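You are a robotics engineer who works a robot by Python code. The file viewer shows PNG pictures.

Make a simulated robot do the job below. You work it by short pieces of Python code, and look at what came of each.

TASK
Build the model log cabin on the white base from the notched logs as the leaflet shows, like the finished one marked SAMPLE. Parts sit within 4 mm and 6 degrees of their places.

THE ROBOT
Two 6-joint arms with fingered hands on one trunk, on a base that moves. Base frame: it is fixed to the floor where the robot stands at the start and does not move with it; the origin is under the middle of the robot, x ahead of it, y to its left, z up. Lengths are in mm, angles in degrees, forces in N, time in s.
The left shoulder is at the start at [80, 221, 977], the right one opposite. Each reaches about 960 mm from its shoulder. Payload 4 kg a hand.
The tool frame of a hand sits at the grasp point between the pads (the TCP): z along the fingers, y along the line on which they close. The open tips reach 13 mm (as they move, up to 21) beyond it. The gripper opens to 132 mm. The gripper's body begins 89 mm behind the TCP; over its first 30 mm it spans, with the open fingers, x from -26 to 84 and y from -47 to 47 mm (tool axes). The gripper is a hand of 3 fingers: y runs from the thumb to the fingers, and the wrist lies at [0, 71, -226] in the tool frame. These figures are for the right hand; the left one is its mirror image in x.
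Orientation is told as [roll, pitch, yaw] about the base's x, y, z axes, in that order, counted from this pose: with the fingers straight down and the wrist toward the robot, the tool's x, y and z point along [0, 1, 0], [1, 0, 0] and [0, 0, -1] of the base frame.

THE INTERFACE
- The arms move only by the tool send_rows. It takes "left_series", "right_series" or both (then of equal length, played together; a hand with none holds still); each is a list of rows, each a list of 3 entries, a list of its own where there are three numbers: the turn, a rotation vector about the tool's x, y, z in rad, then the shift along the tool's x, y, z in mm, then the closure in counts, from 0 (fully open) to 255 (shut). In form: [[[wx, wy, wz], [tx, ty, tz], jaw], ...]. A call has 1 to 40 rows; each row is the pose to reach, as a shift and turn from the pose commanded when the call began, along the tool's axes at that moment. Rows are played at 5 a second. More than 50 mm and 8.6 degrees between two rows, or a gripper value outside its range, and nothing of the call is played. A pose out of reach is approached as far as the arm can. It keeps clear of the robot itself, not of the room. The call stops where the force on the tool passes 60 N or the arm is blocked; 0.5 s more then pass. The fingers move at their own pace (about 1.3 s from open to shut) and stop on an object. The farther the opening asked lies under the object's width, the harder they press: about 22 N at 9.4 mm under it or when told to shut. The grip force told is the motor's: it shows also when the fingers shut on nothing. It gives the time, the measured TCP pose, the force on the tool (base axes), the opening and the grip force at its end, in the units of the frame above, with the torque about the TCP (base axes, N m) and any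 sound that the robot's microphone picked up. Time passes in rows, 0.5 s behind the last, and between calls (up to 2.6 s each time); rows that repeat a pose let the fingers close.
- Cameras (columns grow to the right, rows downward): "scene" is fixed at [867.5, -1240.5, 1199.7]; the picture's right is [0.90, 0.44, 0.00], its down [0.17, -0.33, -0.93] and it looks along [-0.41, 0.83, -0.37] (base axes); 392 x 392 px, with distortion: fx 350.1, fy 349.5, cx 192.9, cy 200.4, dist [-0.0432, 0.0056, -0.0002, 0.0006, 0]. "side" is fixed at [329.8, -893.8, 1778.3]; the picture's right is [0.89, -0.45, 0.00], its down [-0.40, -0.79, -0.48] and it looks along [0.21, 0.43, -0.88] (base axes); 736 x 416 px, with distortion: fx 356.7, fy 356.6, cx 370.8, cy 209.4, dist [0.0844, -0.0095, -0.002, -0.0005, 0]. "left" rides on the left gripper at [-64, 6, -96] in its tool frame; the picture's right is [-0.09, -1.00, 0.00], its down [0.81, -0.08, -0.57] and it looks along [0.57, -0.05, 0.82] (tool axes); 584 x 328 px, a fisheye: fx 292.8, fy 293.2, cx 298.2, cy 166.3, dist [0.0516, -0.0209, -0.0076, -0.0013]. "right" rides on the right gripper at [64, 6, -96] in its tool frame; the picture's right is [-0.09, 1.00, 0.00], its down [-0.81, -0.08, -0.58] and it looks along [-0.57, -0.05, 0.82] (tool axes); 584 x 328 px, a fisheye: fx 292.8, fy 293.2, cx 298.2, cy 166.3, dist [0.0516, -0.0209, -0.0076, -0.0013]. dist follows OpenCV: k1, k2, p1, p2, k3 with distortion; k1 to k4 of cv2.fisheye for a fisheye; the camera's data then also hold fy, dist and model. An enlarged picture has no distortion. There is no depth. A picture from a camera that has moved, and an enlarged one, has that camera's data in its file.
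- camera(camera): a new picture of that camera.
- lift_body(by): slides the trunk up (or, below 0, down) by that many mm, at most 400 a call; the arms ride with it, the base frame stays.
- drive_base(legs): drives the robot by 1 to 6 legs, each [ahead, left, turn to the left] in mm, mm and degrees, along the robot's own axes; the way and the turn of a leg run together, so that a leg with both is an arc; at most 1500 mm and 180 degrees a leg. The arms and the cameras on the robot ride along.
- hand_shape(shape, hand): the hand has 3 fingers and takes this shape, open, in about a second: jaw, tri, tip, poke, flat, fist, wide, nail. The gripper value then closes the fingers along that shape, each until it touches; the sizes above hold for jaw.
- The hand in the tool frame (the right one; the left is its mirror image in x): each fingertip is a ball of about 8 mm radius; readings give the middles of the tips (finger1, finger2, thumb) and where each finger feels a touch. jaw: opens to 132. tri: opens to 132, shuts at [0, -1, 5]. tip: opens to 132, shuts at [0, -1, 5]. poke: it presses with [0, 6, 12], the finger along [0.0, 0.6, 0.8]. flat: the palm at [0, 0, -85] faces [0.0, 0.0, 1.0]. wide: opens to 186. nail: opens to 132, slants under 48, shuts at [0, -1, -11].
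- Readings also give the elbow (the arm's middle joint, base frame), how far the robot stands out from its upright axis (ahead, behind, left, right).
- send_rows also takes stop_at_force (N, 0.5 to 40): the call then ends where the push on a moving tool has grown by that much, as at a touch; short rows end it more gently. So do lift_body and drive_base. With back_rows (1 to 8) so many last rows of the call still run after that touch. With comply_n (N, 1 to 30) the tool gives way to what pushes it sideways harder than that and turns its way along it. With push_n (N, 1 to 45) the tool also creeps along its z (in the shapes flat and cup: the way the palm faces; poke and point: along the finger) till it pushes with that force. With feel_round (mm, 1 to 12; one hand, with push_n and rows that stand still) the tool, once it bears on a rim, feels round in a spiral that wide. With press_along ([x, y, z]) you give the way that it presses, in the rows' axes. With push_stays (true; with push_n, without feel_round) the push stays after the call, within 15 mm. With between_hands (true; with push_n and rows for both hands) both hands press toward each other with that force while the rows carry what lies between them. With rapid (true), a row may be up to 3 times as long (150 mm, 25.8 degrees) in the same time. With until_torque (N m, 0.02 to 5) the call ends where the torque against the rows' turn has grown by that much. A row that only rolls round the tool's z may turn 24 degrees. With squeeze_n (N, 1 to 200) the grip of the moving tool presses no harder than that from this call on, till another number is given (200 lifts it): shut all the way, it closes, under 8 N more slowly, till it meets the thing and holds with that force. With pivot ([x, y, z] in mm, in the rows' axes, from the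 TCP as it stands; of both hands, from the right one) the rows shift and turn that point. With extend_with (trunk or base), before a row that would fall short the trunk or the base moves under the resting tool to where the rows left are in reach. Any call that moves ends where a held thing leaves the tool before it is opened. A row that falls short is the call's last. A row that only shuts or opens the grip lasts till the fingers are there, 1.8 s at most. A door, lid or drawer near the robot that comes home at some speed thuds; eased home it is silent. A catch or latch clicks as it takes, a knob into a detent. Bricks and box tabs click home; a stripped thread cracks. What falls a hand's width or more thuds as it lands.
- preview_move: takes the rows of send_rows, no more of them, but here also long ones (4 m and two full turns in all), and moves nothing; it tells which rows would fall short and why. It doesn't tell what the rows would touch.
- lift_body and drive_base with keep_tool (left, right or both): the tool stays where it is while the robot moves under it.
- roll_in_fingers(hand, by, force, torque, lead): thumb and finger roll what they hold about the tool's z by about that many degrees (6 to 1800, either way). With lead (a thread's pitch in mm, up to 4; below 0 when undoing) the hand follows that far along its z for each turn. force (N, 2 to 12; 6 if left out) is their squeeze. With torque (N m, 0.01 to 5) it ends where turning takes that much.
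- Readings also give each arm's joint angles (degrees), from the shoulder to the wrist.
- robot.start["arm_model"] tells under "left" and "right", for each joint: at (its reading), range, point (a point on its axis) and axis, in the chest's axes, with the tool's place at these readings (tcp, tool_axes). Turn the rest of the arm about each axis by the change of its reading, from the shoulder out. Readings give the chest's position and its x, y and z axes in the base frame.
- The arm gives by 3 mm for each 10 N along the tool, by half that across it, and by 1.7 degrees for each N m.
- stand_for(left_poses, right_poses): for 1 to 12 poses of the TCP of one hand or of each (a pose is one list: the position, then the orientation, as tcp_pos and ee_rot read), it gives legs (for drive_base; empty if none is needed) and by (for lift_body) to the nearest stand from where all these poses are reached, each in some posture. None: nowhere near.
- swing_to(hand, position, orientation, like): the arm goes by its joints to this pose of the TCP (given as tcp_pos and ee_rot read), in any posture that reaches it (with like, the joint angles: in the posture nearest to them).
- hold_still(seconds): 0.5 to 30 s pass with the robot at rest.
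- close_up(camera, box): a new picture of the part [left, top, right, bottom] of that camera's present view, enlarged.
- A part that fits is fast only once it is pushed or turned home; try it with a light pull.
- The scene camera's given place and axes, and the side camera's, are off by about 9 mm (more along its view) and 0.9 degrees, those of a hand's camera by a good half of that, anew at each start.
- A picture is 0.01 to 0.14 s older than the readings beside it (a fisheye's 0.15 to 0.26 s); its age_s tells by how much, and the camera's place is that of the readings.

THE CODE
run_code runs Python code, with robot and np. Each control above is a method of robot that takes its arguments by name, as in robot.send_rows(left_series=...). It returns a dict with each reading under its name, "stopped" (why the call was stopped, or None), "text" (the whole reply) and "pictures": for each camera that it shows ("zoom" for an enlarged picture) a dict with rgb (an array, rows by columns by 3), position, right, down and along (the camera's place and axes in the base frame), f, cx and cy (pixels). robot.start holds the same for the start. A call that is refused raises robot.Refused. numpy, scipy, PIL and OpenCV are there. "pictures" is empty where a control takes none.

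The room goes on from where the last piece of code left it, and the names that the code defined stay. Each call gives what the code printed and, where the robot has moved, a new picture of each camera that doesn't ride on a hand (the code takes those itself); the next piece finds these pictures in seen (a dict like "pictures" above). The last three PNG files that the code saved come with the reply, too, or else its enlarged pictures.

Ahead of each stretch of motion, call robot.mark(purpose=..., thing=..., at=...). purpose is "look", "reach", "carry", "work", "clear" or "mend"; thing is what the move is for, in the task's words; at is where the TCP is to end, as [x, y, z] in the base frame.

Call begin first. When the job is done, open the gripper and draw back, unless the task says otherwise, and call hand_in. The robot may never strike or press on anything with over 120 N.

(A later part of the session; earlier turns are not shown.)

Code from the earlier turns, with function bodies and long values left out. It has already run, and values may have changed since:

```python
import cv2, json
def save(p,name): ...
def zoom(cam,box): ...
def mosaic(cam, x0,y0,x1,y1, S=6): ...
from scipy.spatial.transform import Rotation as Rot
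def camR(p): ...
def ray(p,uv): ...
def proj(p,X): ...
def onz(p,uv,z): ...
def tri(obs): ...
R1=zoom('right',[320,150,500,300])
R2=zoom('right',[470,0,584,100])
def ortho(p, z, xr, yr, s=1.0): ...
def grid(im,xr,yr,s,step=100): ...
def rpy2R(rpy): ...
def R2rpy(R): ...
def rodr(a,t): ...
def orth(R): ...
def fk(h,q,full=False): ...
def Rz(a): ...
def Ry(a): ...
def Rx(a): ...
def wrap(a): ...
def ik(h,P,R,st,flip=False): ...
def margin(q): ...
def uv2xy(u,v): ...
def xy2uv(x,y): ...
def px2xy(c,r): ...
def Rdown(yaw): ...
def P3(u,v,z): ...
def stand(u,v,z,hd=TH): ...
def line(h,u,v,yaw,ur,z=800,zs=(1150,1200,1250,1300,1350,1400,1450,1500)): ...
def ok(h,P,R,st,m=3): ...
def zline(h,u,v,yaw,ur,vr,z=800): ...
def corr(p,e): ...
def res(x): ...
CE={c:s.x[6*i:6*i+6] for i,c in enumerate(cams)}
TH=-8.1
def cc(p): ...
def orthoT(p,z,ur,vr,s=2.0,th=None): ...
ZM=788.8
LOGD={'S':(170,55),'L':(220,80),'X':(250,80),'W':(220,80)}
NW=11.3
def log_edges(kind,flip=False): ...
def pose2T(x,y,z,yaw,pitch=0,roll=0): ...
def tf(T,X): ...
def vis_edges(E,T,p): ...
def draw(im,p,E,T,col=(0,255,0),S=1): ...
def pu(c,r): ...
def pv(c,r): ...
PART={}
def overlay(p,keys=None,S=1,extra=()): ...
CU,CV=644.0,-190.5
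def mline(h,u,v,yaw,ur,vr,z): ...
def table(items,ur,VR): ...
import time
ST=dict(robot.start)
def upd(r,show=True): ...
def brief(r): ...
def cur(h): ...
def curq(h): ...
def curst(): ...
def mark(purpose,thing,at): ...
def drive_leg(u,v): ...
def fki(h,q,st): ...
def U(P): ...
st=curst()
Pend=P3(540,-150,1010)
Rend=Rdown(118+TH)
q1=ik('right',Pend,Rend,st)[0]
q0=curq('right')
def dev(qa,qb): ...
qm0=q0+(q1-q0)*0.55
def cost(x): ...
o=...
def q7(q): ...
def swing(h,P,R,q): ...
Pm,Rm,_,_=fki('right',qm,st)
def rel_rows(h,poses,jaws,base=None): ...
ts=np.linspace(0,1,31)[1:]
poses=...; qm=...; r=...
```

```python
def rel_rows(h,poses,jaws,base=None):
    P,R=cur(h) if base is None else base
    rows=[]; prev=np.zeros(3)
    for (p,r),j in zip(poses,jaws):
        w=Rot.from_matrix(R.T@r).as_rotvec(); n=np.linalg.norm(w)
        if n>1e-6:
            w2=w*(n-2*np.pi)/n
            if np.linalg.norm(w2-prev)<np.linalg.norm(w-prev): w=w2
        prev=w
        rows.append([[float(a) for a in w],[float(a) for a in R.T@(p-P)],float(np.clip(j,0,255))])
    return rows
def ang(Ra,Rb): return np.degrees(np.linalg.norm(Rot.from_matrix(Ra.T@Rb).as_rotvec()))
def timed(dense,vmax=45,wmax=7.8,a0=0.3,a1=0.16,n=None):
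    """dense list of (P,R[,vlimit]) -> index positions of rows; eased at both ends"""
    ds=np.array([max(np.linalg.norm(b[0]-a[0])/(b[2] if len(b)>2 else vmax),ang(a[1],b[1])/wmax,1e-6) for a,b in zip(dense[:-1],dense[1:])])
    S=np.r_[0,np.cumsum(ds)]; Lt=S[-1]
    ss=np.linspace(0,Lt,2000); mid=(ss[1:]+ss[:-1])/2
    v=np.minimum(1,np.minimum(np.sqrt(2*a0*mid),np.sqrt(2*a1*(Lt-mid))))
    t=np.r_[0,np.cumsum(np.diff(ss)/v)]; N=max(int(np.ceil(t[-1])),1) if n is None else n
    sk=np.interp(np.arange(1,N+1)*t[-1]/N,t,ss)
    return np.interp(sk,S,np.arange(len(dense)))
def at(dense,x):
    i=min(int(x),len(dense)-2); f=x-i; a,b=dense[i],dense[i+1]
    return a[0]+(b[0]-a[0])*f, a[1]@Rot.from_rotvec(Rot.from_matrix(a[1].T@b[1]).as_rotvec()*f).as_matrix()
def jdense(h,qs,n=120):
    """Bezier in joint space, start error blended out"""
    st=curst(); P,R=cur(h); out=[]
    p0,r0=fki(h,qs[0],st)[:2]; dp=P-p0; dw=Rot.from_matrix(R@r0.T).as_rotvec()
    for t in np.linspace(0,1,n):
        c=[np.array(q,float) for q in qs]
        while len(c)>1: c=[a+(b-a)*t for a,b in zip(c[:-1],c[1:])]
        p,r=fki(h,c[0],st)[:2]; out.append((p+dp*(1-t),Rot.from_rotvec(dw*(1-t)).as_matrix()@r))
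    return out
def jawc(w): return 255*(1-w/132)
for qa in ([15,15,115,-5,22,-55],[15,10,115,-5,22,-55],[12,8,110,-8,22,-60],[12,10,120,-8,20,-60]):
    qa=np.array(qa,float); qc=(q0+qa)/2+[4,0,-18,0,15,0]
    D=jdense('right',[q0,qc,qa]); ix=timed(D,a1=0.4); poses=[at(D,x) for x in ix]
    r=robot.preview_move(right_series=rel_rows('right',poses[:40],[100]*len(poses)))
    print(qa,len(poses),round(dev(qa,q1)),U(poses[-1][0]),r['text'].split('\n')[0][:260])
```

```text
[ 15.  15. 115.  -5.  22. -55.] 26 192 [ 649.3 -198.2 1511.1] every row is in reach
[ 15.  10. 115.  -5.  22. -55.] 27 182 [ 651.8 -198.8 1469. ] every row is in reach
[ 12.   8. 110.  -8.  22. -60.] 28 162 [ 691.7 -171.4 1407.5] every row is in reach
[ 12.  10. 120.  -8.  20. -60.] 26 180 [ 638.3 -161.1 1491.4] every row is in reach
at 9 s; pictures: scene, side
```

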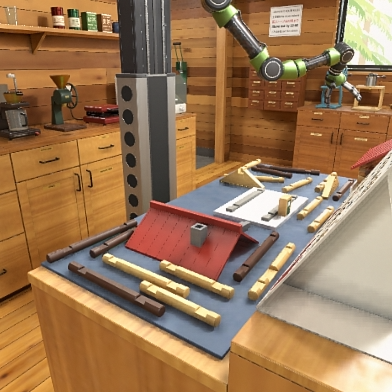

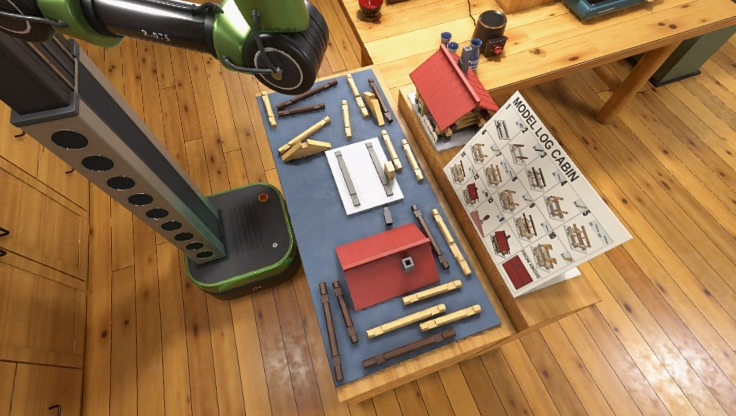

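```python
qa=np.array([12,8,115,-8,20,-60.]); qc=(q0+qa)/2+[4,0,-18,0,15,0]
D=jdense('right',[q0,qc,qa]); ix=timed(D,a1=0.4); poses=[at(D,x) for x in ix]
JAW={'left':0.0,'right':jawc(60)}
rows=rel_rows('right',poses,np.linspace(0,JAW['right'],len(poses)+1)[1:])
pr=robot.preview_move(right_series=rows)['text']; print(pr, dev(qa,q1))
assert pr.startswith('every')
mark('reach','short dark log',Pend)
r=upd(robot.send_rows(right_series=rows)); print(ST['right_fingertips'])
if not r['stopped']:
    r=swing('right',Pend,Rend,q1)
time.sleep(1.0)
r=robot.camera(camera='right'); print(r['text']); print(r.keys())
save(cv2.resize(r['pictures']['right']['rgb'],None,fx=2,fy=2,interpolation=cv2.INTER_CUBIC),'a.png')
```

```text
every row is in reach
right fingertips at the last pose, as now bent (base frame): [[625.0, -192.0, 1410.0], [605.0, -195.0, 1424.0], [670.0, -322.0, 1470.0]] 166.78798504787798
t=15.9 stopped=None
 l uvz=[ 619.4  744.7 1026.9] rpy=[ 21.3 -19.5  -3.9] F=[0.1, -0.6, 0.5] w=131.9 g=0.0 q=[  41.    35.2   73.4  -29.1 -110.   -43.7]
 r uvz=[ 672.2 -166.6 1440.1] rpy=[-142.    21.2  121.8] F=[-0.2, 0.2, 0.2] w=59.9 g=0.1 q=[ 11.1   7.3 116.   -7.4  19.6 -61. ]
 chest [95.9, 47.8, 1461.5] base [92.7, 51.1, -8.0]
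[[11.9, 38.1, 5.5], [-11.6, 37.8, 4.6], [-0.1, -38.9, 3.8]]
t=20.0 stopped=None
 l uvz=[ 619.3  744.9 1026.8] rpy=[ 21.3 -19.5  -3.9] F=[-0.3, 0.5, 0.2] w=131.9 g=0.1 q=[  41.    35.2   73.4  -29.1 -110.   -43.7]
 r uvz=[ 539.1 -150.2 1009.1] rpy=[ -0.1  -0.2 118.2] F=[0.0, 0.1, 0.3] w=59.9 g=0.0 q=[ -12.1    0.1  122.1  -39.5 -104.9 -122.7]
 chest [95.7, 48.3, 1461.5] base [92.7, 51.1, -8.0]
taken
dict_keys(['stopped', 'text', 'taken', 'pictures'])
at 20 s; pictures: scene, side, a.png
```

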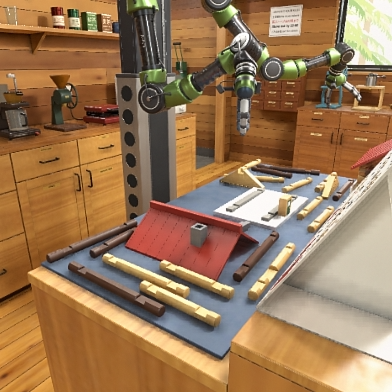

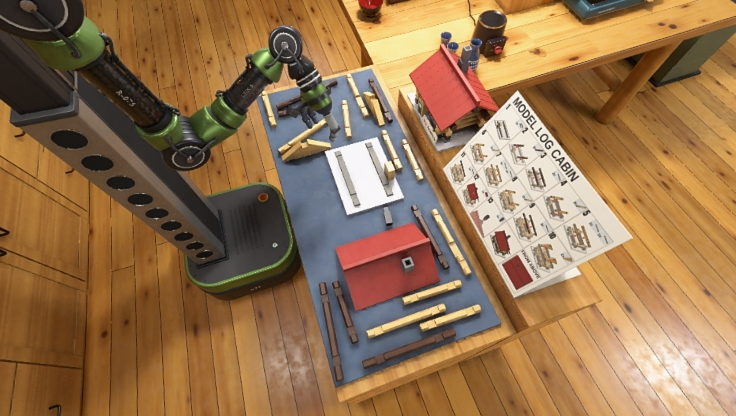

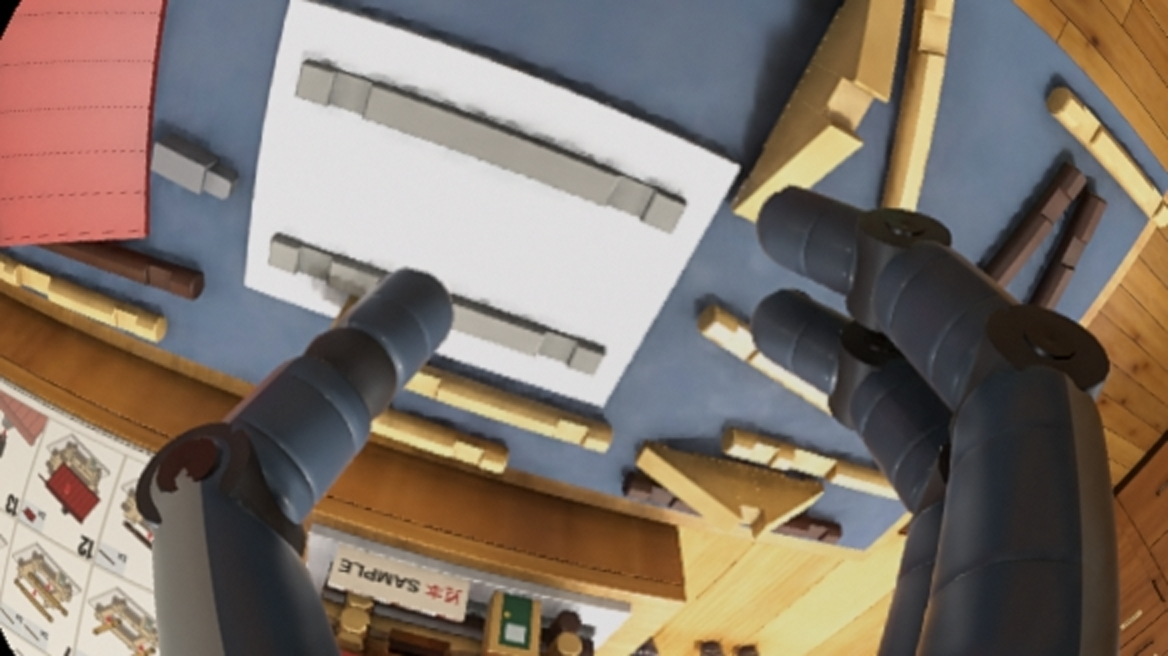

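```python
STOP=[0]
def newstop(): STOP[0]+=1
def snap(cam):
    p=robot.camera(camera=cam)['pictures'][cam]; p['cam']=cam; p['stop']=STOP[0]
    if cam in('left','right'): p['tcp']=cur(cam); p['tips']=np.array(ST[cam+'_fingertips'])
    return p
def zsnap(base,box):
    p=zoom(base['cam'],[float(b) for b in box])
    for k in('cam','stop','tcp','tips'):
        if k in base: p[k]=base[k]
    return p
def zat(base,X,half):
    H,W=base['rgb'].shape[:2]
    u,v=proj(cc(base),X); hy=half if base['cam']!='side' else half*416/736
    if not(-10<u<W+10 and -10<v<H+10): return None
    u=np.clip(u,half,W-half); v=np.clip(v,hy,H-hy)
    return zsnap(base,[u-half,v-hy,u+half,v+hy])
newstop(); H1=snap('right')
P,R=cur('right'); print('cam in tool',R.T@(H1['position']-P), (R.T@camR(H1).T).T*100)
H1t=[zsnap(H1,[x,y,x+150,y+150]) for y in(0,110,178) for x in (0,110,220,330,434)]
print([(round(p['f']),round(p['cx']),round(p['cy'])) for p in H1t])
def toolortho(p,x,s=4):
    P,R=p['tcp']; ys=np.arange(-90,90,1/s); zs_=np.arange(-95,25,1/s); Y,Z_=np.meshgrid(ys,zs_)
    X=np.dstack([np.full_like(Y,x),Y,Z_])@R.T+P
    uv=proj(cc(p),X).astype(np.float32); im=cv2.remap(p['rgb'],uv[...,0],uv[...,1],cv2.INTER_CUBIC)
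    im=np.clip(255*(im/255.)**0.6,0,255).astype(np.uint8)
    for y in range(-80,81,20): cv2.line(im,((y+90)*s,0),((y+90)*s,im.shape[0]),(0,255,0),1)
    for z in range(-80,21,20): cv2.line(im,(0,(z+95)*s),(im.shape[1],(z+95)*s),(0,255,0),1)
    for t in p['tips']: cv2.circle(im,(int((t[1]+90)*s),int((t[2]+95)*s)),8*s,(255,0,0),1)
    return im
save(np.hstack([toolortho(H1,0),toolortho(H1,12)]),'a.png')
save(np.vstack([np.hstack([p['rgb'] for p in H1t[i*5+1:i*5+4]]) for i in range(3)]),'b.png')
```

```text
cam in tool [ 62.1   5.6 -98.7] [[ -9.1  99.6   0.1]
 [-81.5  -7.4 -57.4]
 [-57.2  -5.3  81.9]]
[(280, 601, 601), (833, 693, 621), (997, 305, 640), (852, -93, 625), (464, -230, 542), (529, 873, 234), (928, 706, 219), (1085, 305, 217), (945, -103, 219), (582, -288, 232), (278, 596, -12), (840, 694, -23), (1006, 305, -40), (859, -94, -26), (473, -234, 51)]
at 20 s; pictures: a.png, b.png
```

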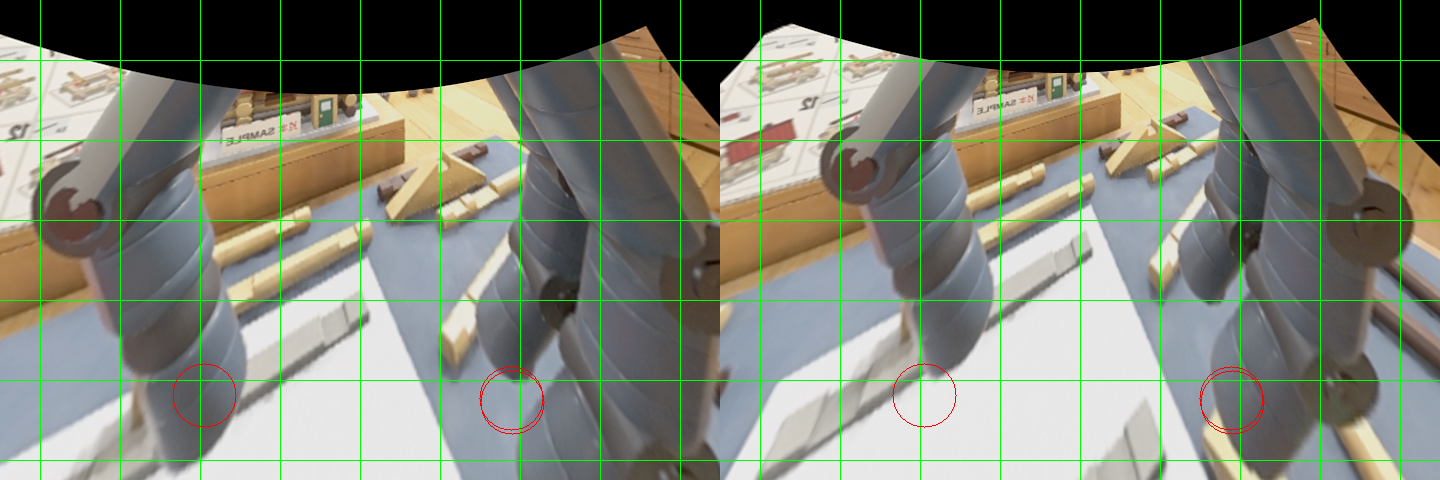

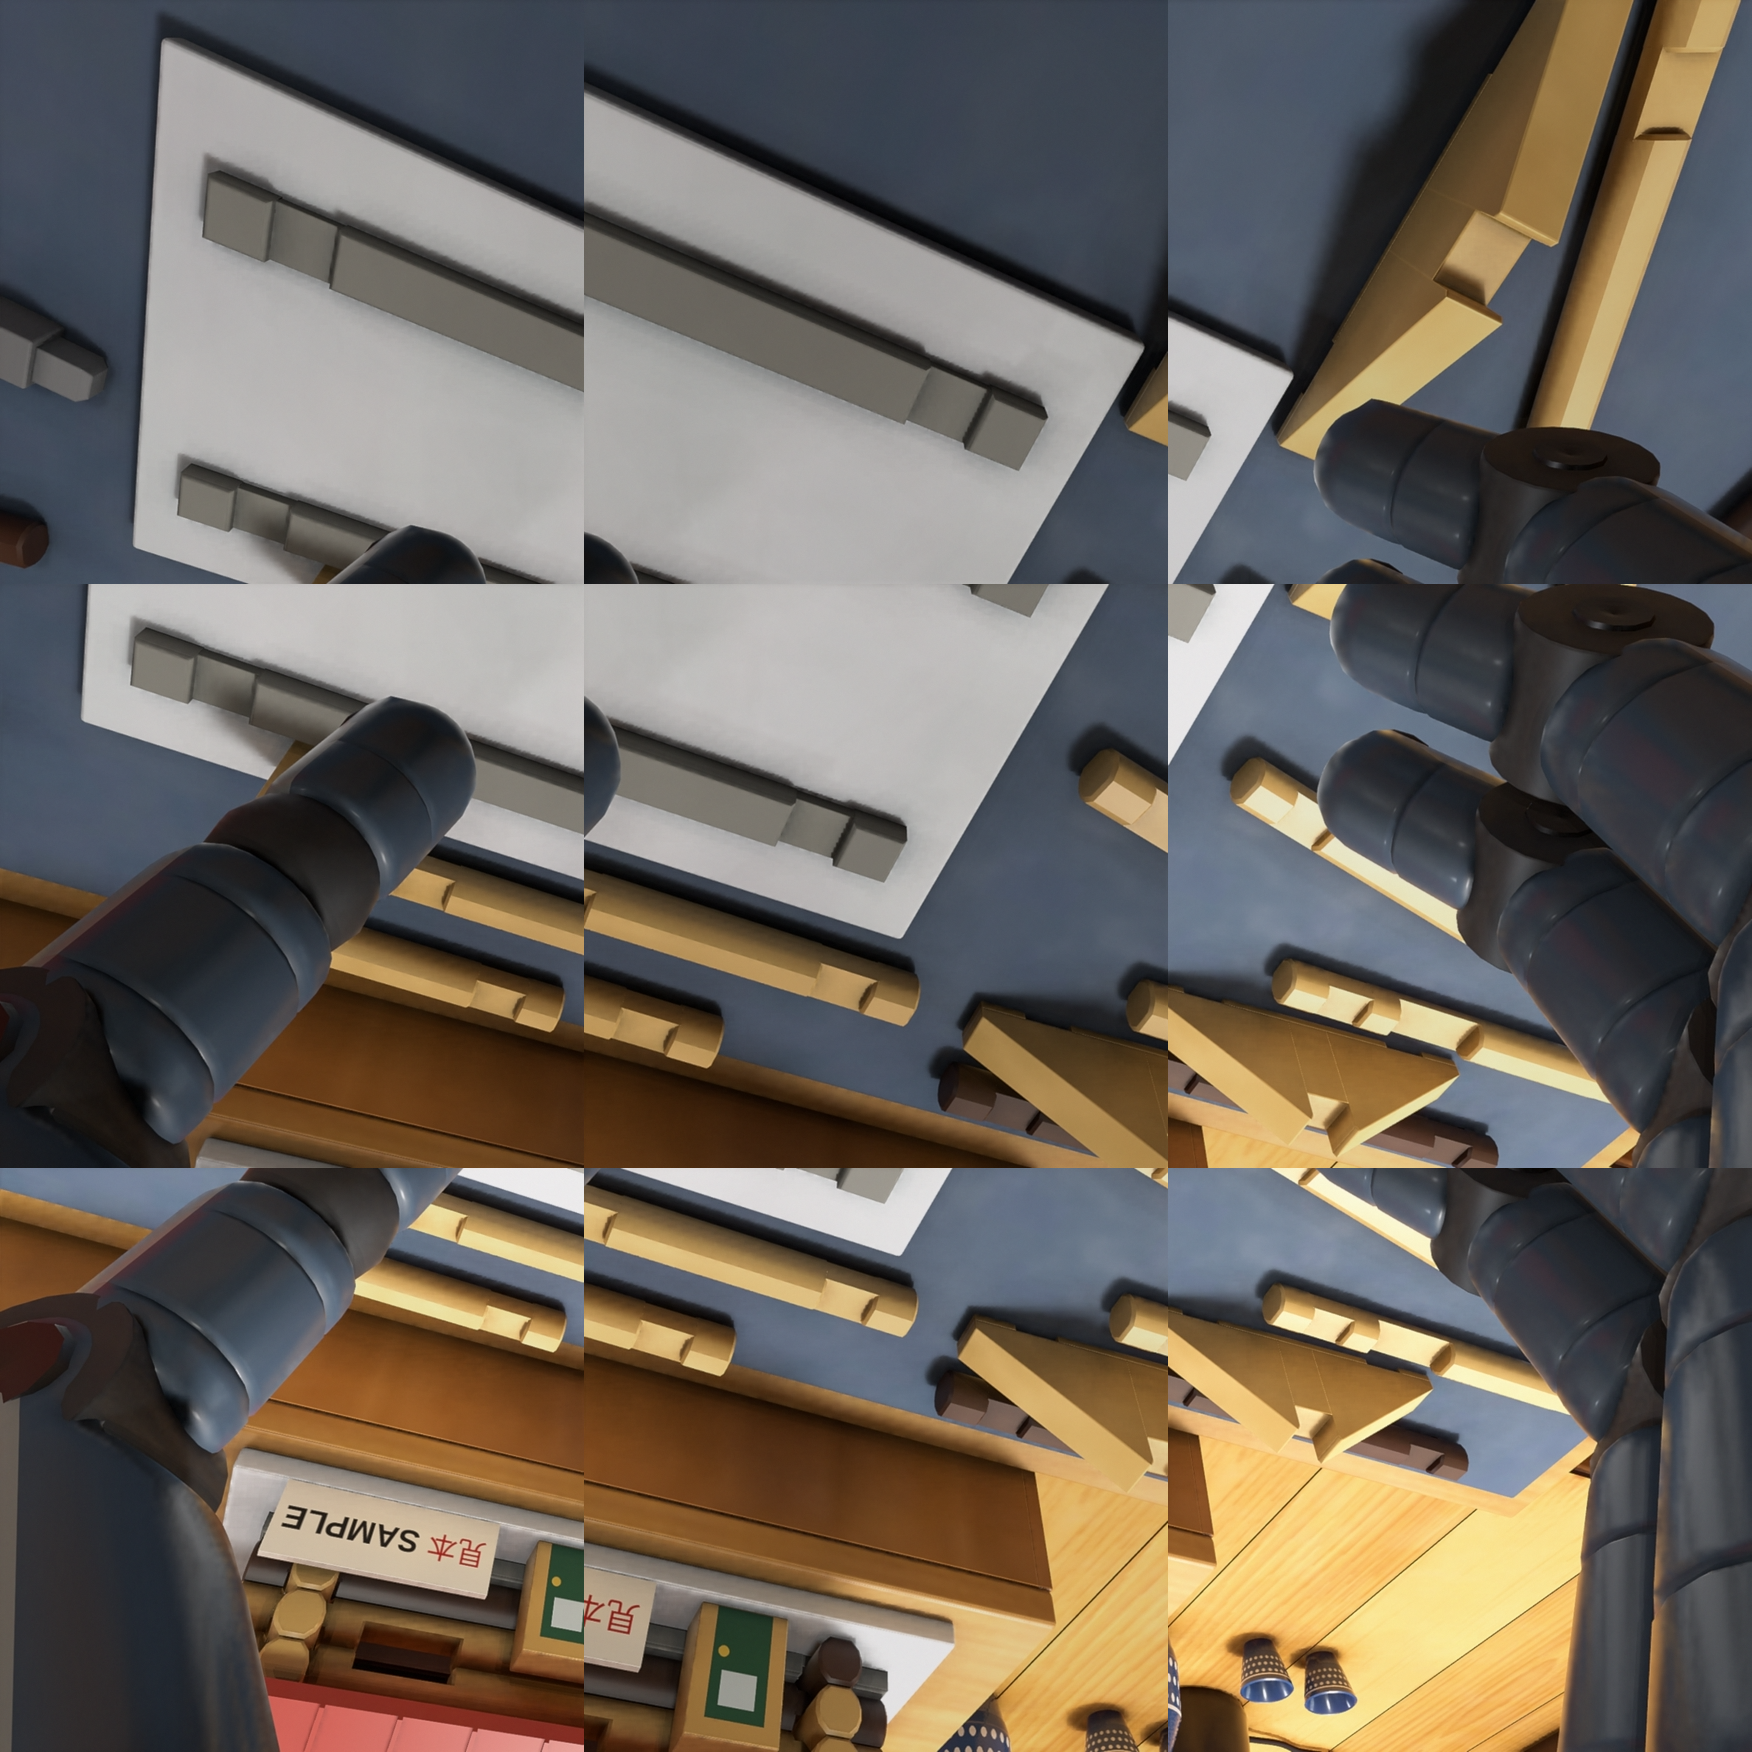

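```python
H1b=snap('right'); print(H1['position'],H1b['position'],cur('right')[0],H1t[0]['position'],H1t[-1]['position'],H1['age_s'])
def ontoolx(p,uv,x):
    P,R=p['tcp']; o,d=ray(cc(p),uv); o=R.T@(o-P); d=R.T@d; return o+d*(x-o[0])/d[0]
print('distal',ontoolx(H1t[3],(402,455),21.5),'mid',ontoolx(H1,(523.5,172.5),23),'thumb mid',ontoolx(H1,(97.5,232.5),11))
# ---------- models ----------
def box_planes(lo,hi):
    return [(np.eye(3)[i],hi[i]) for i in range(3)]+[(-np.eye(3)[i],-lo[i]) for i in range(3)]
def log_solids(kind):
    Lg,nc=LOGD[kind]; h=Lg/2-1
    oc=[(np.array([0,np.cos(i*np.pi/4),np.sin(i*np.pi/4)]),10.) for i in range(8)]
    ex=np.array([1.,0,0]); ez=np.array([0,0,1.])
    seg=lambda a,b,extra=[]: oc+[(ex,b),(-ex,-a)]+extra
    return [seg(-h,-nc-NW-1),seg(-nc+NW+1,nc-NW-1),seg(nc+NW+1,h),seg(-h,h,[(ez,5.),(-ez,5.)])]
ex,ey,ez=np.eye(3)
def box_edges(lo,hi,top_only=True,sides=(1,1,1,1)):
    x0,y0,z0=lo; x1,y1,z1=hi; A=lambda *a: np.array(a,float)
    E=[(A(x0,y0,z1),A(x1,y0,z1),ez,-ey),(A(x0,y1,z1),A(x1,y1,z1),ez,ey),(A(x0,y0,z1),A(x0,y1,z1),ez,-ex),(A(x1,y0,z1),A(x1,y1,z1),ez,ex)]
    E=[e for e,s in zip(E,sides) if s]
    if not top_only:
        E+=[(A(x,y,z0),A(x,y,z1),ex*(1 if x==x1 else -1),ey*(1 if y==y1 else -1)) for x in(x0,x1) for y in(y0,y1)]
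    return E
# base frame: origin = middle of the top face, x = table u (door side +x), y = table v
def base_model():
    E=box_edges((-94.6,-129.6,-9),(94.6,129.6,-0.2)); S=[box_planes((-95,-130,-9),(95,130,-0.3))]
    for sx in(-55,55):
        for a,b,sd in((-109.7,-92,(1,0,1,1)),(-68,68,(0,0,1,1)),(92,109.7,(0,1,1,1))):
            E+=box_edges((sx-9.8,a,0),(sx+9.8,b,9.8),sides=sd); S.append(box_planes((sx-9.8,a,0),(sx+9.8,b,9.8)))
    S.append(box_planes((66,-58,0),(90,-17,55)))
    return E,S
MODEL={k:(log_edges(k),log_solids(k)) for k in LOGD}; MODEL['base']=base_model()
c=uv2xy(CU,CV)
OBJ={k:dict(kind=v['kind'],T=pose2T(*v['p']),on=10.) for k,v in PART.items()}
OBJ['base']=dict(kind='base',T=pose2T(c[0],c[1],798.3,TH-0.3),on=None)
def overlay(p,keys=None,S=1,col=(0,255,0),gam=1.0):
    q=cc(p); im=p['rgb']
    if gam!=1: im=np.clip(255*(im/255.)**gam,0,255).astype(np.uint8)
    im=cv2.resize(im,None,fx=S,fy=S,interpolation=cv2.INTER_CUBIC) if S!=1 else im.copy()
    for k in (keys if keys is not None else OBJ): draw(im,q,MODEL[OBJ[k]['kind']][0],OBJ[k]['T'],col,S=S)
    return im
save(overlay(H1,S=3),'a.png')
```

```text
[ 452.3 -241.2 1107.7] [ 452.3 -241.2 1107.7] [ 512.6 -224.7 1009.1] [ 452.3 -241.2 1107.7] [ 452.3 -241.2 1107.7] 0.223
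distal [ 21.5  54.1 -17.2] mid [ 23.   57.2 -52.9] thumb mid [ 11.  -56.1 -52. ]
at 20 s; pictures: a.png
```

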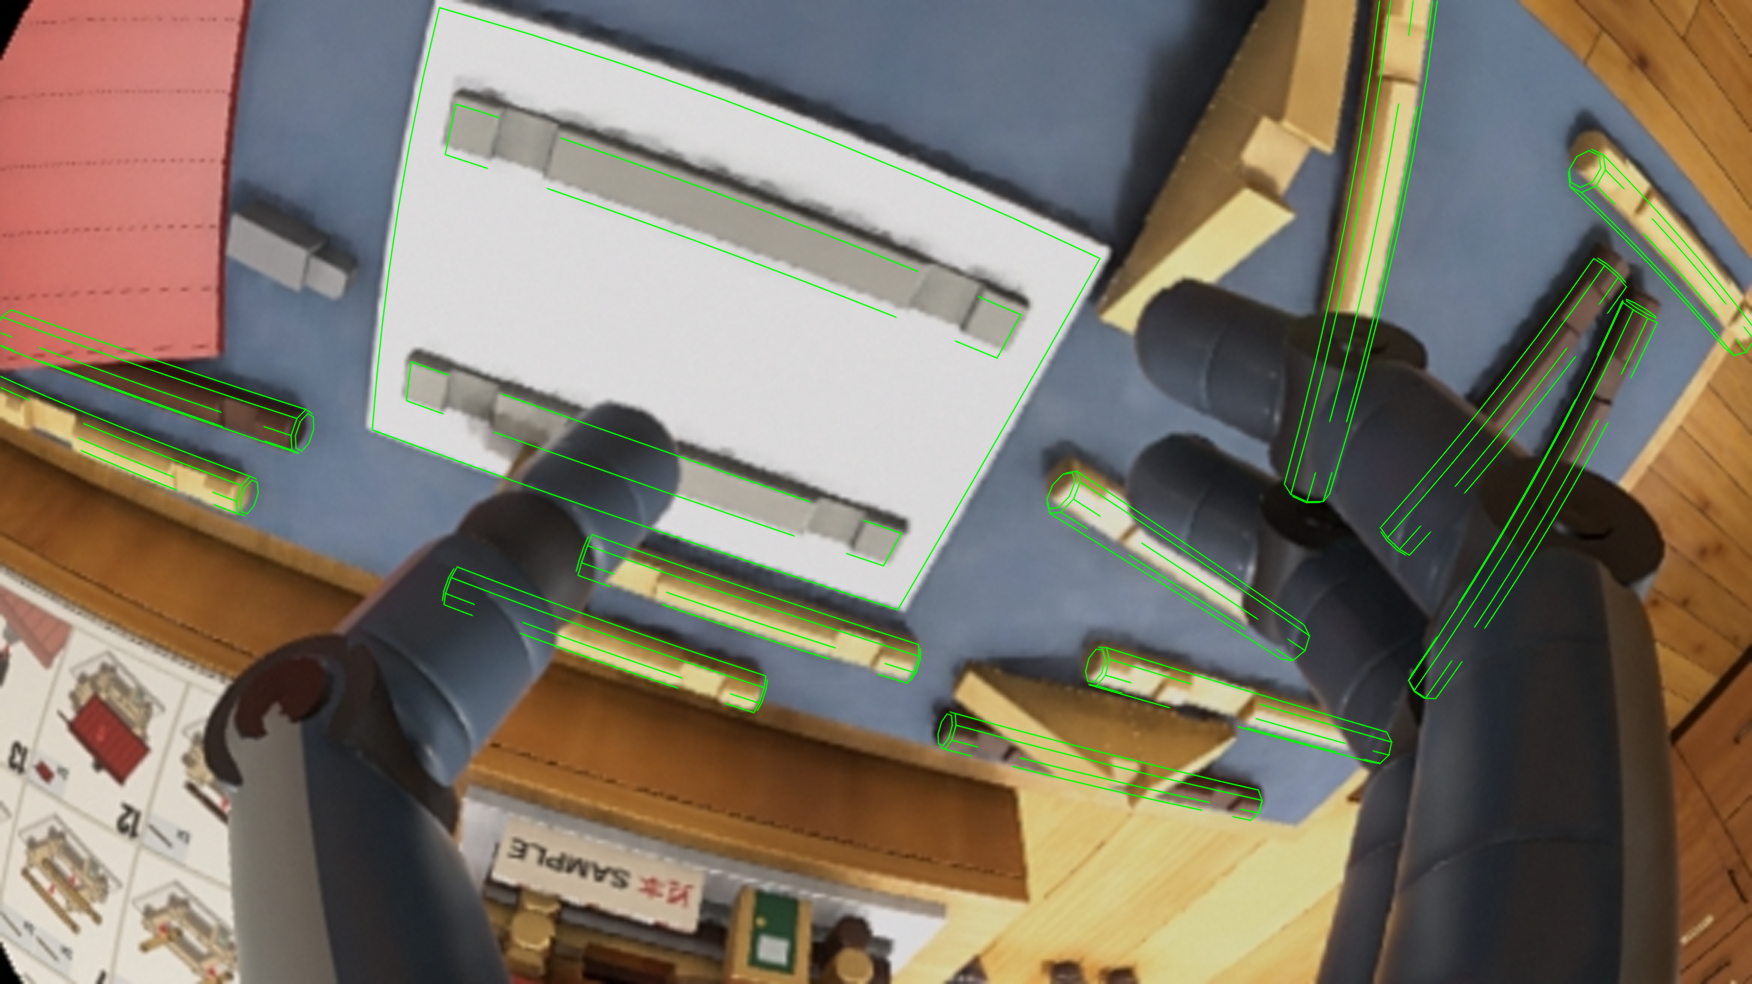

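```python
GA=dict(h0=8.,al=35.,t=10.,L=85.,nf=48.)
def gable_model():
    a=np.radians(GA['al']); t=GA['t']; Lh=GA['L']; h0=GA['h0']; A=lambda *a: np.array(a,float); zt=h0+(Lh-12)*np.tan(a); E=[]; S=[]
    for s in(-1,1):
        n=A(s*np.sin(a),0,np.cos(a))
        for sy in(-1,1): E.append((A(s*Lh,sy*t,h0),A(s*12,sy*t,zt),n,ey*sy))
        E.append((A(s*Lh,-t,h0),A(s*Lh,t,h0),n,ex*s))
        for sy in(-1,1): E.append((A(s*Lh,sy*t,0),A(s*Lh,sy*t,h0),ex*s,ey*sy))
        S.append([(n,n@A(s*Lh,0,h0)-0.3),(ey,t-0.3),(-ey,t-0.3),(-ez,0),(ex*s,Lh-0.3),(-ex*s,-11.5)])
    S.append(box_planes((-12,-t+0.3,0),(12,t-0.3,GA['nf'])))
    return E,S
RF=dict(al=35.,w=96.,h0=5.,top=86.,cw=6.)
def roof_model():
    a=np.radians(RF['al']); w=RF['w']; h0=RF['h0']; A=lambda *a: np.array(a,float); zt=h0+(w-7)*np.tan(a); E=[]; S=[]
    for s in(-1,1):
        n=A(0,s*np.sin(a),np.cos(a))
        E.append((A(-125,s*w,h0),A(125,s*w,h0),n,ey*s))
        for sx in(-1,1): E.append((A(sx*125,s*w,h0),A(sx*125,s*7,zt),n,ex*sx))
        d=n@A(0,s*w,h0); S.append([(n,d-0.3),(-n,-d+5),(ex,124.7),(-ex,124.7),(ey*s,w-0.3),(-ey*s,0)])
    E+=box_edges((-125,-RF['cw'],0),(125,RF['cw'],RF['top'])); S.append(box_planes((-124.5,-RF['cw']+.5,zt),(124.5,RF['cw']-.5,RF['top']-.5)))
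    S.append(box_planes((36,-60,30),(64,-32,82)))
    return E,S
MODEL['G']=gable_model(); MODEL['roof']=roof_model()
OBJ['G2']=dict(kind='G',T=pose2T(*P3(491,-46,ZM),TH),on=0.,skip=True)
OBJ['G1']=dict(kind='G',T=pose2T(*P3(772,63,ZM),TH+90),on=0.,skip=True)
OBJ['roof']=dict(kind='roof',T=pose2T(*P3(605,-505,ZM),TH),on=0.,skip=True)
def finger_balls(p):
    out=[]
    for t in p['tips']:
        s=np.sign(t[1]); w=abs(t[1])
        pts=[t,[t[0],s*(w+17),-17],[t[0],s*(0.6*w+36),-53],[t[0],s*32,-95]]; rs=[10,13,15,17]
        for a,b,ra,rb in zip(pts[:-1],pts[1:],rs[:-1],rs[1:]):
            for f in np.linspace(0,1,5): out.append((np.array(a)*(1-f)+np.array(b)*f,ra*(1-f)+rb*f))
    P,R=p['tcp']; return [(R@c+P,r) for c,r in out]
def occluded(O,X,scene,balls=()):
    D=X-O; Ln=np.linalg.norm(D,axis=1); occ=np.zeros(len(X),bool); tmax=1-1.5/Ln
    for kind,T in scene:
        o=T[:3,:3].T@(O-T[:3,3]); d=D@T[:3,:3]
        for S in MODEL[kind][1]:
            N=np.array([n for n,_ in S]); c=np.array([c for _,c in S])-0.25
            den=d@N.T; num=c-N@o
            with np.errstate(divide='ignore',invalid='ignore'): t=num/den
            t0=np.where(den<0,t,-np.inf).max(1); t1=np.where(den>0,t,np.inf).min(1)
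            occ|=(t0<t1)&(t0<tmax)&(t1>0)
    for c,r in balls:
        t=np.clip(((c-O)@D.T)/Ln**2,0,1); occ|=np.linalg.norm(O+t[:,None]*D-c,axis=1)<r
    return occ
def prep(p):
    if 'g' not in p:
        im=np.log(p['rgb'].astype(np.float32)+25); p['g']=cv2.GaussianBlur(im,(0,0),0.9)
    return p['g']
def measure(p,q,kind,T,scene,rng_mm,step=2.0):
    """edge points of one object in picture p (camera q): local points, found pixels, normals, px per mm"""
    Xl=[];Tl=[]
    for A,B in vis_edges(MODEL[kind][0],T,q):
        Ln=np.linalg.norm(B-A); n=max(2,int(Ln/(step if Ln<30 else step*2.5)))
        for f in (np.arange(n)+0.5)/n: Xl.append(A+(B-A)*f); Tl.append((B-A)/Ln)
    if not Xl: return None
    Xl=np.array(Xl); Tl=np.array(Tl); X=tf(T,Xl); O=np.array(q['position']); H,W=p['rgb'].shape[:2]
    dep=(X-O)@camR(q)[2]; k=dep>25
    if k.sum()<3: return None
    Xl,Tl,X=Xl[k],Tl[k],X[k]; uv=proj(q,X); k=(uv[:,0]>8)&(uv[:,0]<W-8)&(uv[:,1]>8)&(uv[:,1]<H-8)
    if k.sum()<3: return None
    Xl,Tl,X,uv=Xl[k],Tl[k],X[k],uv[k]
    k=~occluded(O,X,scene,finger_balls(p) if 'tips' in p else ())
    if k.sum()<3: return None
    Xl,Tl,X,uv=Xl[k],Tl[k],X[k],uv[k]
    t=proj(q,X+0.5*Tl@T[:3,:3].T)-uv; t/=np.linalg.norm(t,axis=1)[:,None]+1e-9; n=np.c_[-t[:,1],t[:,0]]
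    J=np.stack([(proj(q,X+0.2*e)-uv)/0.2 for e in np.eye(3)],-1); sc=np.linalg.norm(np.einsum('ni,nij->nj',n,J),axis=1)
    rp=np.clip(rng_mm*sc,2.0,60); K=int(np.ceil(rp.max()))+1; s=np.arange(-K,K+.01,0.5); g=prep(p); prof=0
    for o in(-1.5,0,1.5):
        pts=uv[:,None]+n[:,None]*s[None,:,None]+t[:,None]*o
        prof=prof+cv2.remap(g,pts[...,0].astype(np.float32),pts[...,1].astype(np.float32),cv2.INTER_LINEAR,borderMode=cv2.BORDER_REPLICATE)/3
    gr=np.linalg.norm(prof[:,2:]-prof[:,:-2],axis=2); s=s[1:-1]
    pk=np.zeros_like(gr,bool); pk[:,1:-1]=(gr[:,1:-1]>=gr[:,2:])&(gr[:,1:-1]>gr[:,:-2])
    sco=np.where(pk&(np.abs(s)[None]<=rp[:,None])&(gr>0.022),np.sqrt(gr)*np.exp(-0.5*(s[None]/(0.6*rp[:,None]))**2),0)
    i=sco.argmax(1); r_=np.arange(len(i)); k=sco[r_,i]>0; i=np.clip(i,1,len(s)-2)
    a,b,c=gr[r_,i-1],gr[r_,i],gr[r_,i+1]; off=s[i]+0.5*np.clip(0.5*(a-c)/(a-2*b+c-1e-9),-1,1)
    if k.sum()<3: return None
    return Xl[k],(uv+n*off[:,None])[k],n[k],sc[k],b[k]
SN={}   # reading noise per (stop, cam)
def cc(p):
    q=corr(p,CE[p['cam']]); key=(p.get('stop'),p['cam'])
    return corr(q,SN[key]) if key in SN else q
sig={'side':[6,6,10,.55,.55,.55],'scene':[6,6,10,.55,.55,.55],'right':[3,3,5,.3,.3,.3],'left':[3,3,5,.3,.3,.3]}
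SSIG=np.array([.6,.6,.6,.1,.1,.1])
def moveT(T,d):
    T=T.copy(); T[:3,:3]=Rot.from_rotvec(np.radians(d[3:])).as_matrix()@T[:3,:3]; T[:3,3]+=d[:3]; return T
def jac(q,T,Xl,tgt,n):
    X=tf(T,Xl); uv=proj(q,X); J=np.stack([(proj(q,X+0.1*e)-uv)/0.1 for e in np.eye(3)],-1); g=np.einsum('ni,nij->nj',n,J)
    r=((uv-tgt)*n).sum(1); Rc=camR(q); O=np.array(q['position'])
    Jc=np.c_[-g@Rc.T,-np.radians(np.cross(X-O,g))@Rc.T]; Jo=np.c_[g,np.radians(np.cross(X-T[:3,3],g))]
    return r,Jc,Jo
VIEWS=[]; EXTRA=[]
def addview(p,keys=None):
    p['objs']=[k for k in OBJ if OBJ[k].get('live',True)] if keys is None else keys; VIEWS.append(p)
def BA(rngs=(5,3,2,1.2,0.8),verbose=True):
    global ZM
    for rg in rngs:
        M=[]
        for p in VIEWS:
            q=cc(p); scene=[(OBJ[k]['kind'],OBJ[k]['T']) for k in p['objs']]
            for k in p['objs']:
                if OBJ[k].get('skip'): continue
                m=measure(p,q,OBJ[k]['kind'],OBJ[k]['T'],scene,rg)
                if m is not None: M.append((p,k,m))
        idx={}; n=0
        for c in CE: idx[c]=n; n+=6
        for p,k,m in M:
            key=(p.get('stop'),p['cam'])
            if p['cam'] in('left','right') and key not in idx: idx[key]=n; n+=6; SN.setdefault(key,np.zeros(6))
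            if k not in idx: idx[k]=n; n+=6
        iz=n; n+=1
        for it in range(3):
            A=np.zeros((n,n)); b=np.zeros(n); allr=[]
            def prior(ii,J,r): 
                J=np.atleast_2d(J); A[np.ix_(ii,ii)]+=J.T@J; b[ii]-=J.T@np.atleast_1d(r)
            for p,k,(Xl,tgt,nn,sc,gs) in M:
                r,Jc,Jo=jac(cc(p),OBJ[k]['T'],Xl,tgt,nn); sg=np.hypot(0.7,0.2*sc)
                w=1/(1+(r/(sg*max(1,rg*0.7)))**2)/sg**2*min(1,12/len(r))**0.7
                ii=list(range(idx[p['cam']],idx[p['cam']]+6))+list(range(idx[k],idx[k]+6)); J=np.c_[Jc,Jo]
                key=(p.get('stop'),p['cam'])
                if key in idx: ii+=list(range(idx[key],idx[key]+6)); J=np.c_[J,Jc]
                prior(ii,J*np.sqrt(w)[:,None],r*np.sqrt(w)); allr.append(r/sc)
            for c in CE: prior(list(range(idx[c],idx[c]+6)),np.diag(1/np.array(sig[c])),CE[c]/sig[c])
            for key in idx:
                i=idx[key]
                if isinstance(key,tuple): prior(list(range(i,i+6)),np.diag(1/SSIG),SN[key]/SSIG)
                elif key in OBJ:
                    T=OBJ[key]['T']; zax=T[:3,2]*np.sign(T[2,2])
                    prior([i+3,i+4],np.eye(2)/0.03,np.degrees([-zax[1],zax[0]])/0.03)
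                    if OBJ[key]['on'] is not None: prior([i+2,iz],np.array([1,-1])/0.1,(T[2,3]-ZM-OBJ[key]['on'])/0.1)
                    prior(list(range(i,i+6)),np.eye(6)/5,np.zeros(6))
            for f in EXTRA: f(prior,idx,iz)
            d=np.linalg.solve(A+1e-6*np.eye(n),b)
            for key,i in idx.items():
                if isinstance(key,tuple): SN[key]=SN[key]+d[i:i+6]
                elif key in CE: CE[key]=CE[key]+d[i:i+6]
                else: OBJ[key]['T']=moveT(OBJ[key]['T'],d[i:i+6])
            ZM+=d[iz]
        if verbose: print('range',rg,'n',sum(map(len,allr)),'median mm',round(float(np.median(np.abs(np.concatenate(allr)))),3))
    Cv=np.linalg.inv(A+1e-6*np.eye(n)); sd=np.sqrt(np.diag(Cv))
    with np.printoptions(precision=2):
        print('ZM',round(ZM,2),'+-',round(sd[iz],2))
        for c in CE: print(c,CE[c],sd[idx[c]:idx[c]+6])
        if verbose:
            for key in SN: print(key,SN[key])
        print('base',desc('base'),sd[idx['base']:idx['base']+6])
def desc(k):
    T=OBJ[k]['T'] if isinstance(k,str) else k
    return np.r_[U(T[:3,3]),np.degrees(np.arctan2(T[1,0],T[0,0]))-TH]
for p in (R1,R2): p['stop']=0; p['tcp']=(np.array(robot.start['right_tcp_pos']),rpy2R(robot.start['right_ee_rot'])); p['tips']=np.array(robot.start['right_fingertips'])
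sideB=snap('side'); sceneB=snap('scene')
FT=[zsnap(sideB,[x,y,x+122,y+69]) for x,y in((255,70),(330,62),(270,115),(325,130),(330,160),(380,195),(390,245),(315,275),(320,320),(385,290))]
FT+=[zsnap(sceneB,[x,y,x+80,y+80]) for x,y in((35,215),(90,240),(150,255),(215,225),(205,160),(255,150),(290,155),(255,185))]
for p in FT+H1t[1:4]+H1t[6:9]+[H1t[4],R1,R2]: addview(p)
t0=time.time(); BA((6,5,3,2,1.2,0.8)); print(time.time()-t0)
for k in OBJ: print(k,desc(k))
save(np.vstack([np.hstack([overlay(p) for p in H1t[i*5+1:i*5+4]]) for i in range(2)]),'a.png')
```

```text
range 6 n 17418 median mm 0.779
range 5 n 17443 median mm 0.67
range 3 n 17245 median mm 0.545
range 2 n 16922 median mm 0.475
range 1.2 n 15931 median mm 0.409
range 0.8 n 15357 median mm 0.364
ZM 790.9 +- 1.1
side [-2.22 -8.8   3.32  0.06 -0.13  0.76] [1.46 0.97 1.07 0.03 0.07 0.1 ]
scene [-3.61  7.41  8.01  0.74 -0.62 -0.14] [2.25 1.07 0.68 0.01 0.11 0.04]
right [-2.32  2.92  2.2   0.3   0.45  0.15] [0.54 0.83 1.03 0.07 0.09 0.11]
left [0. 0. 0. 0. 0. 0.] [3.  3.  5.  0.3 0.3 0.3]
(1, 'right') [-0.04 -0.05  0.2   0.09  0.07 -0.03]
(0, 'right') [-0.06  0.17 -0.17 -0.06 -0.02  0.04]
base [ 640.47 -189.36  802.83   -0.2 ] [0.54 0.66 1.1  0.02 0.03 0.12]
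31.783648014068604
DS1 [519.2 149.2 800.9  -4.4]
DL1 [804.6 100.5 800.9 -90.1]
DX1 [559.2 216.8 800.9  13.2]
LS1 [407.3 191.3 800.9 -89.9]
LS2 [ 659.7   54.4  800.9 -101.7]
LS3 [ 763.2 -128.1  801.   -91.2]
LS4 [ 814.1 -191.1  800.9  -91.9]
LL1 [500.5  33.4 800.8  23.6]
W1 [731.7 150.8 800.9 -89.8]
W2 [ 808.  -501.6  800.9  -87.6]
DL2 [ 755.5 -466.7  800.9  -87.3]
LS5 [ 694.1 -625.8  800.9   -1.6]
LS6 [ 711.6 -703.9  800.9   -1.2]
LL2 [ 599.7 -672.8  800.9   -0.1]
DX2 [ 581.2 -737.5  800.9   -0.8]
DS2 [ 452.3 -594.2  800.9  -88.4]
DX3 [ 404.  -624.4  800.9  -95. ]
base [ 640.5 -189.4  802.8   -0.2]
G2 [491.  -46.  788.8   0. ]
G1 [772.   63.  788.8  90. ]
roof [ 605.  -505.   788.8    0. ]
at 20 s; pictures: a.png
```

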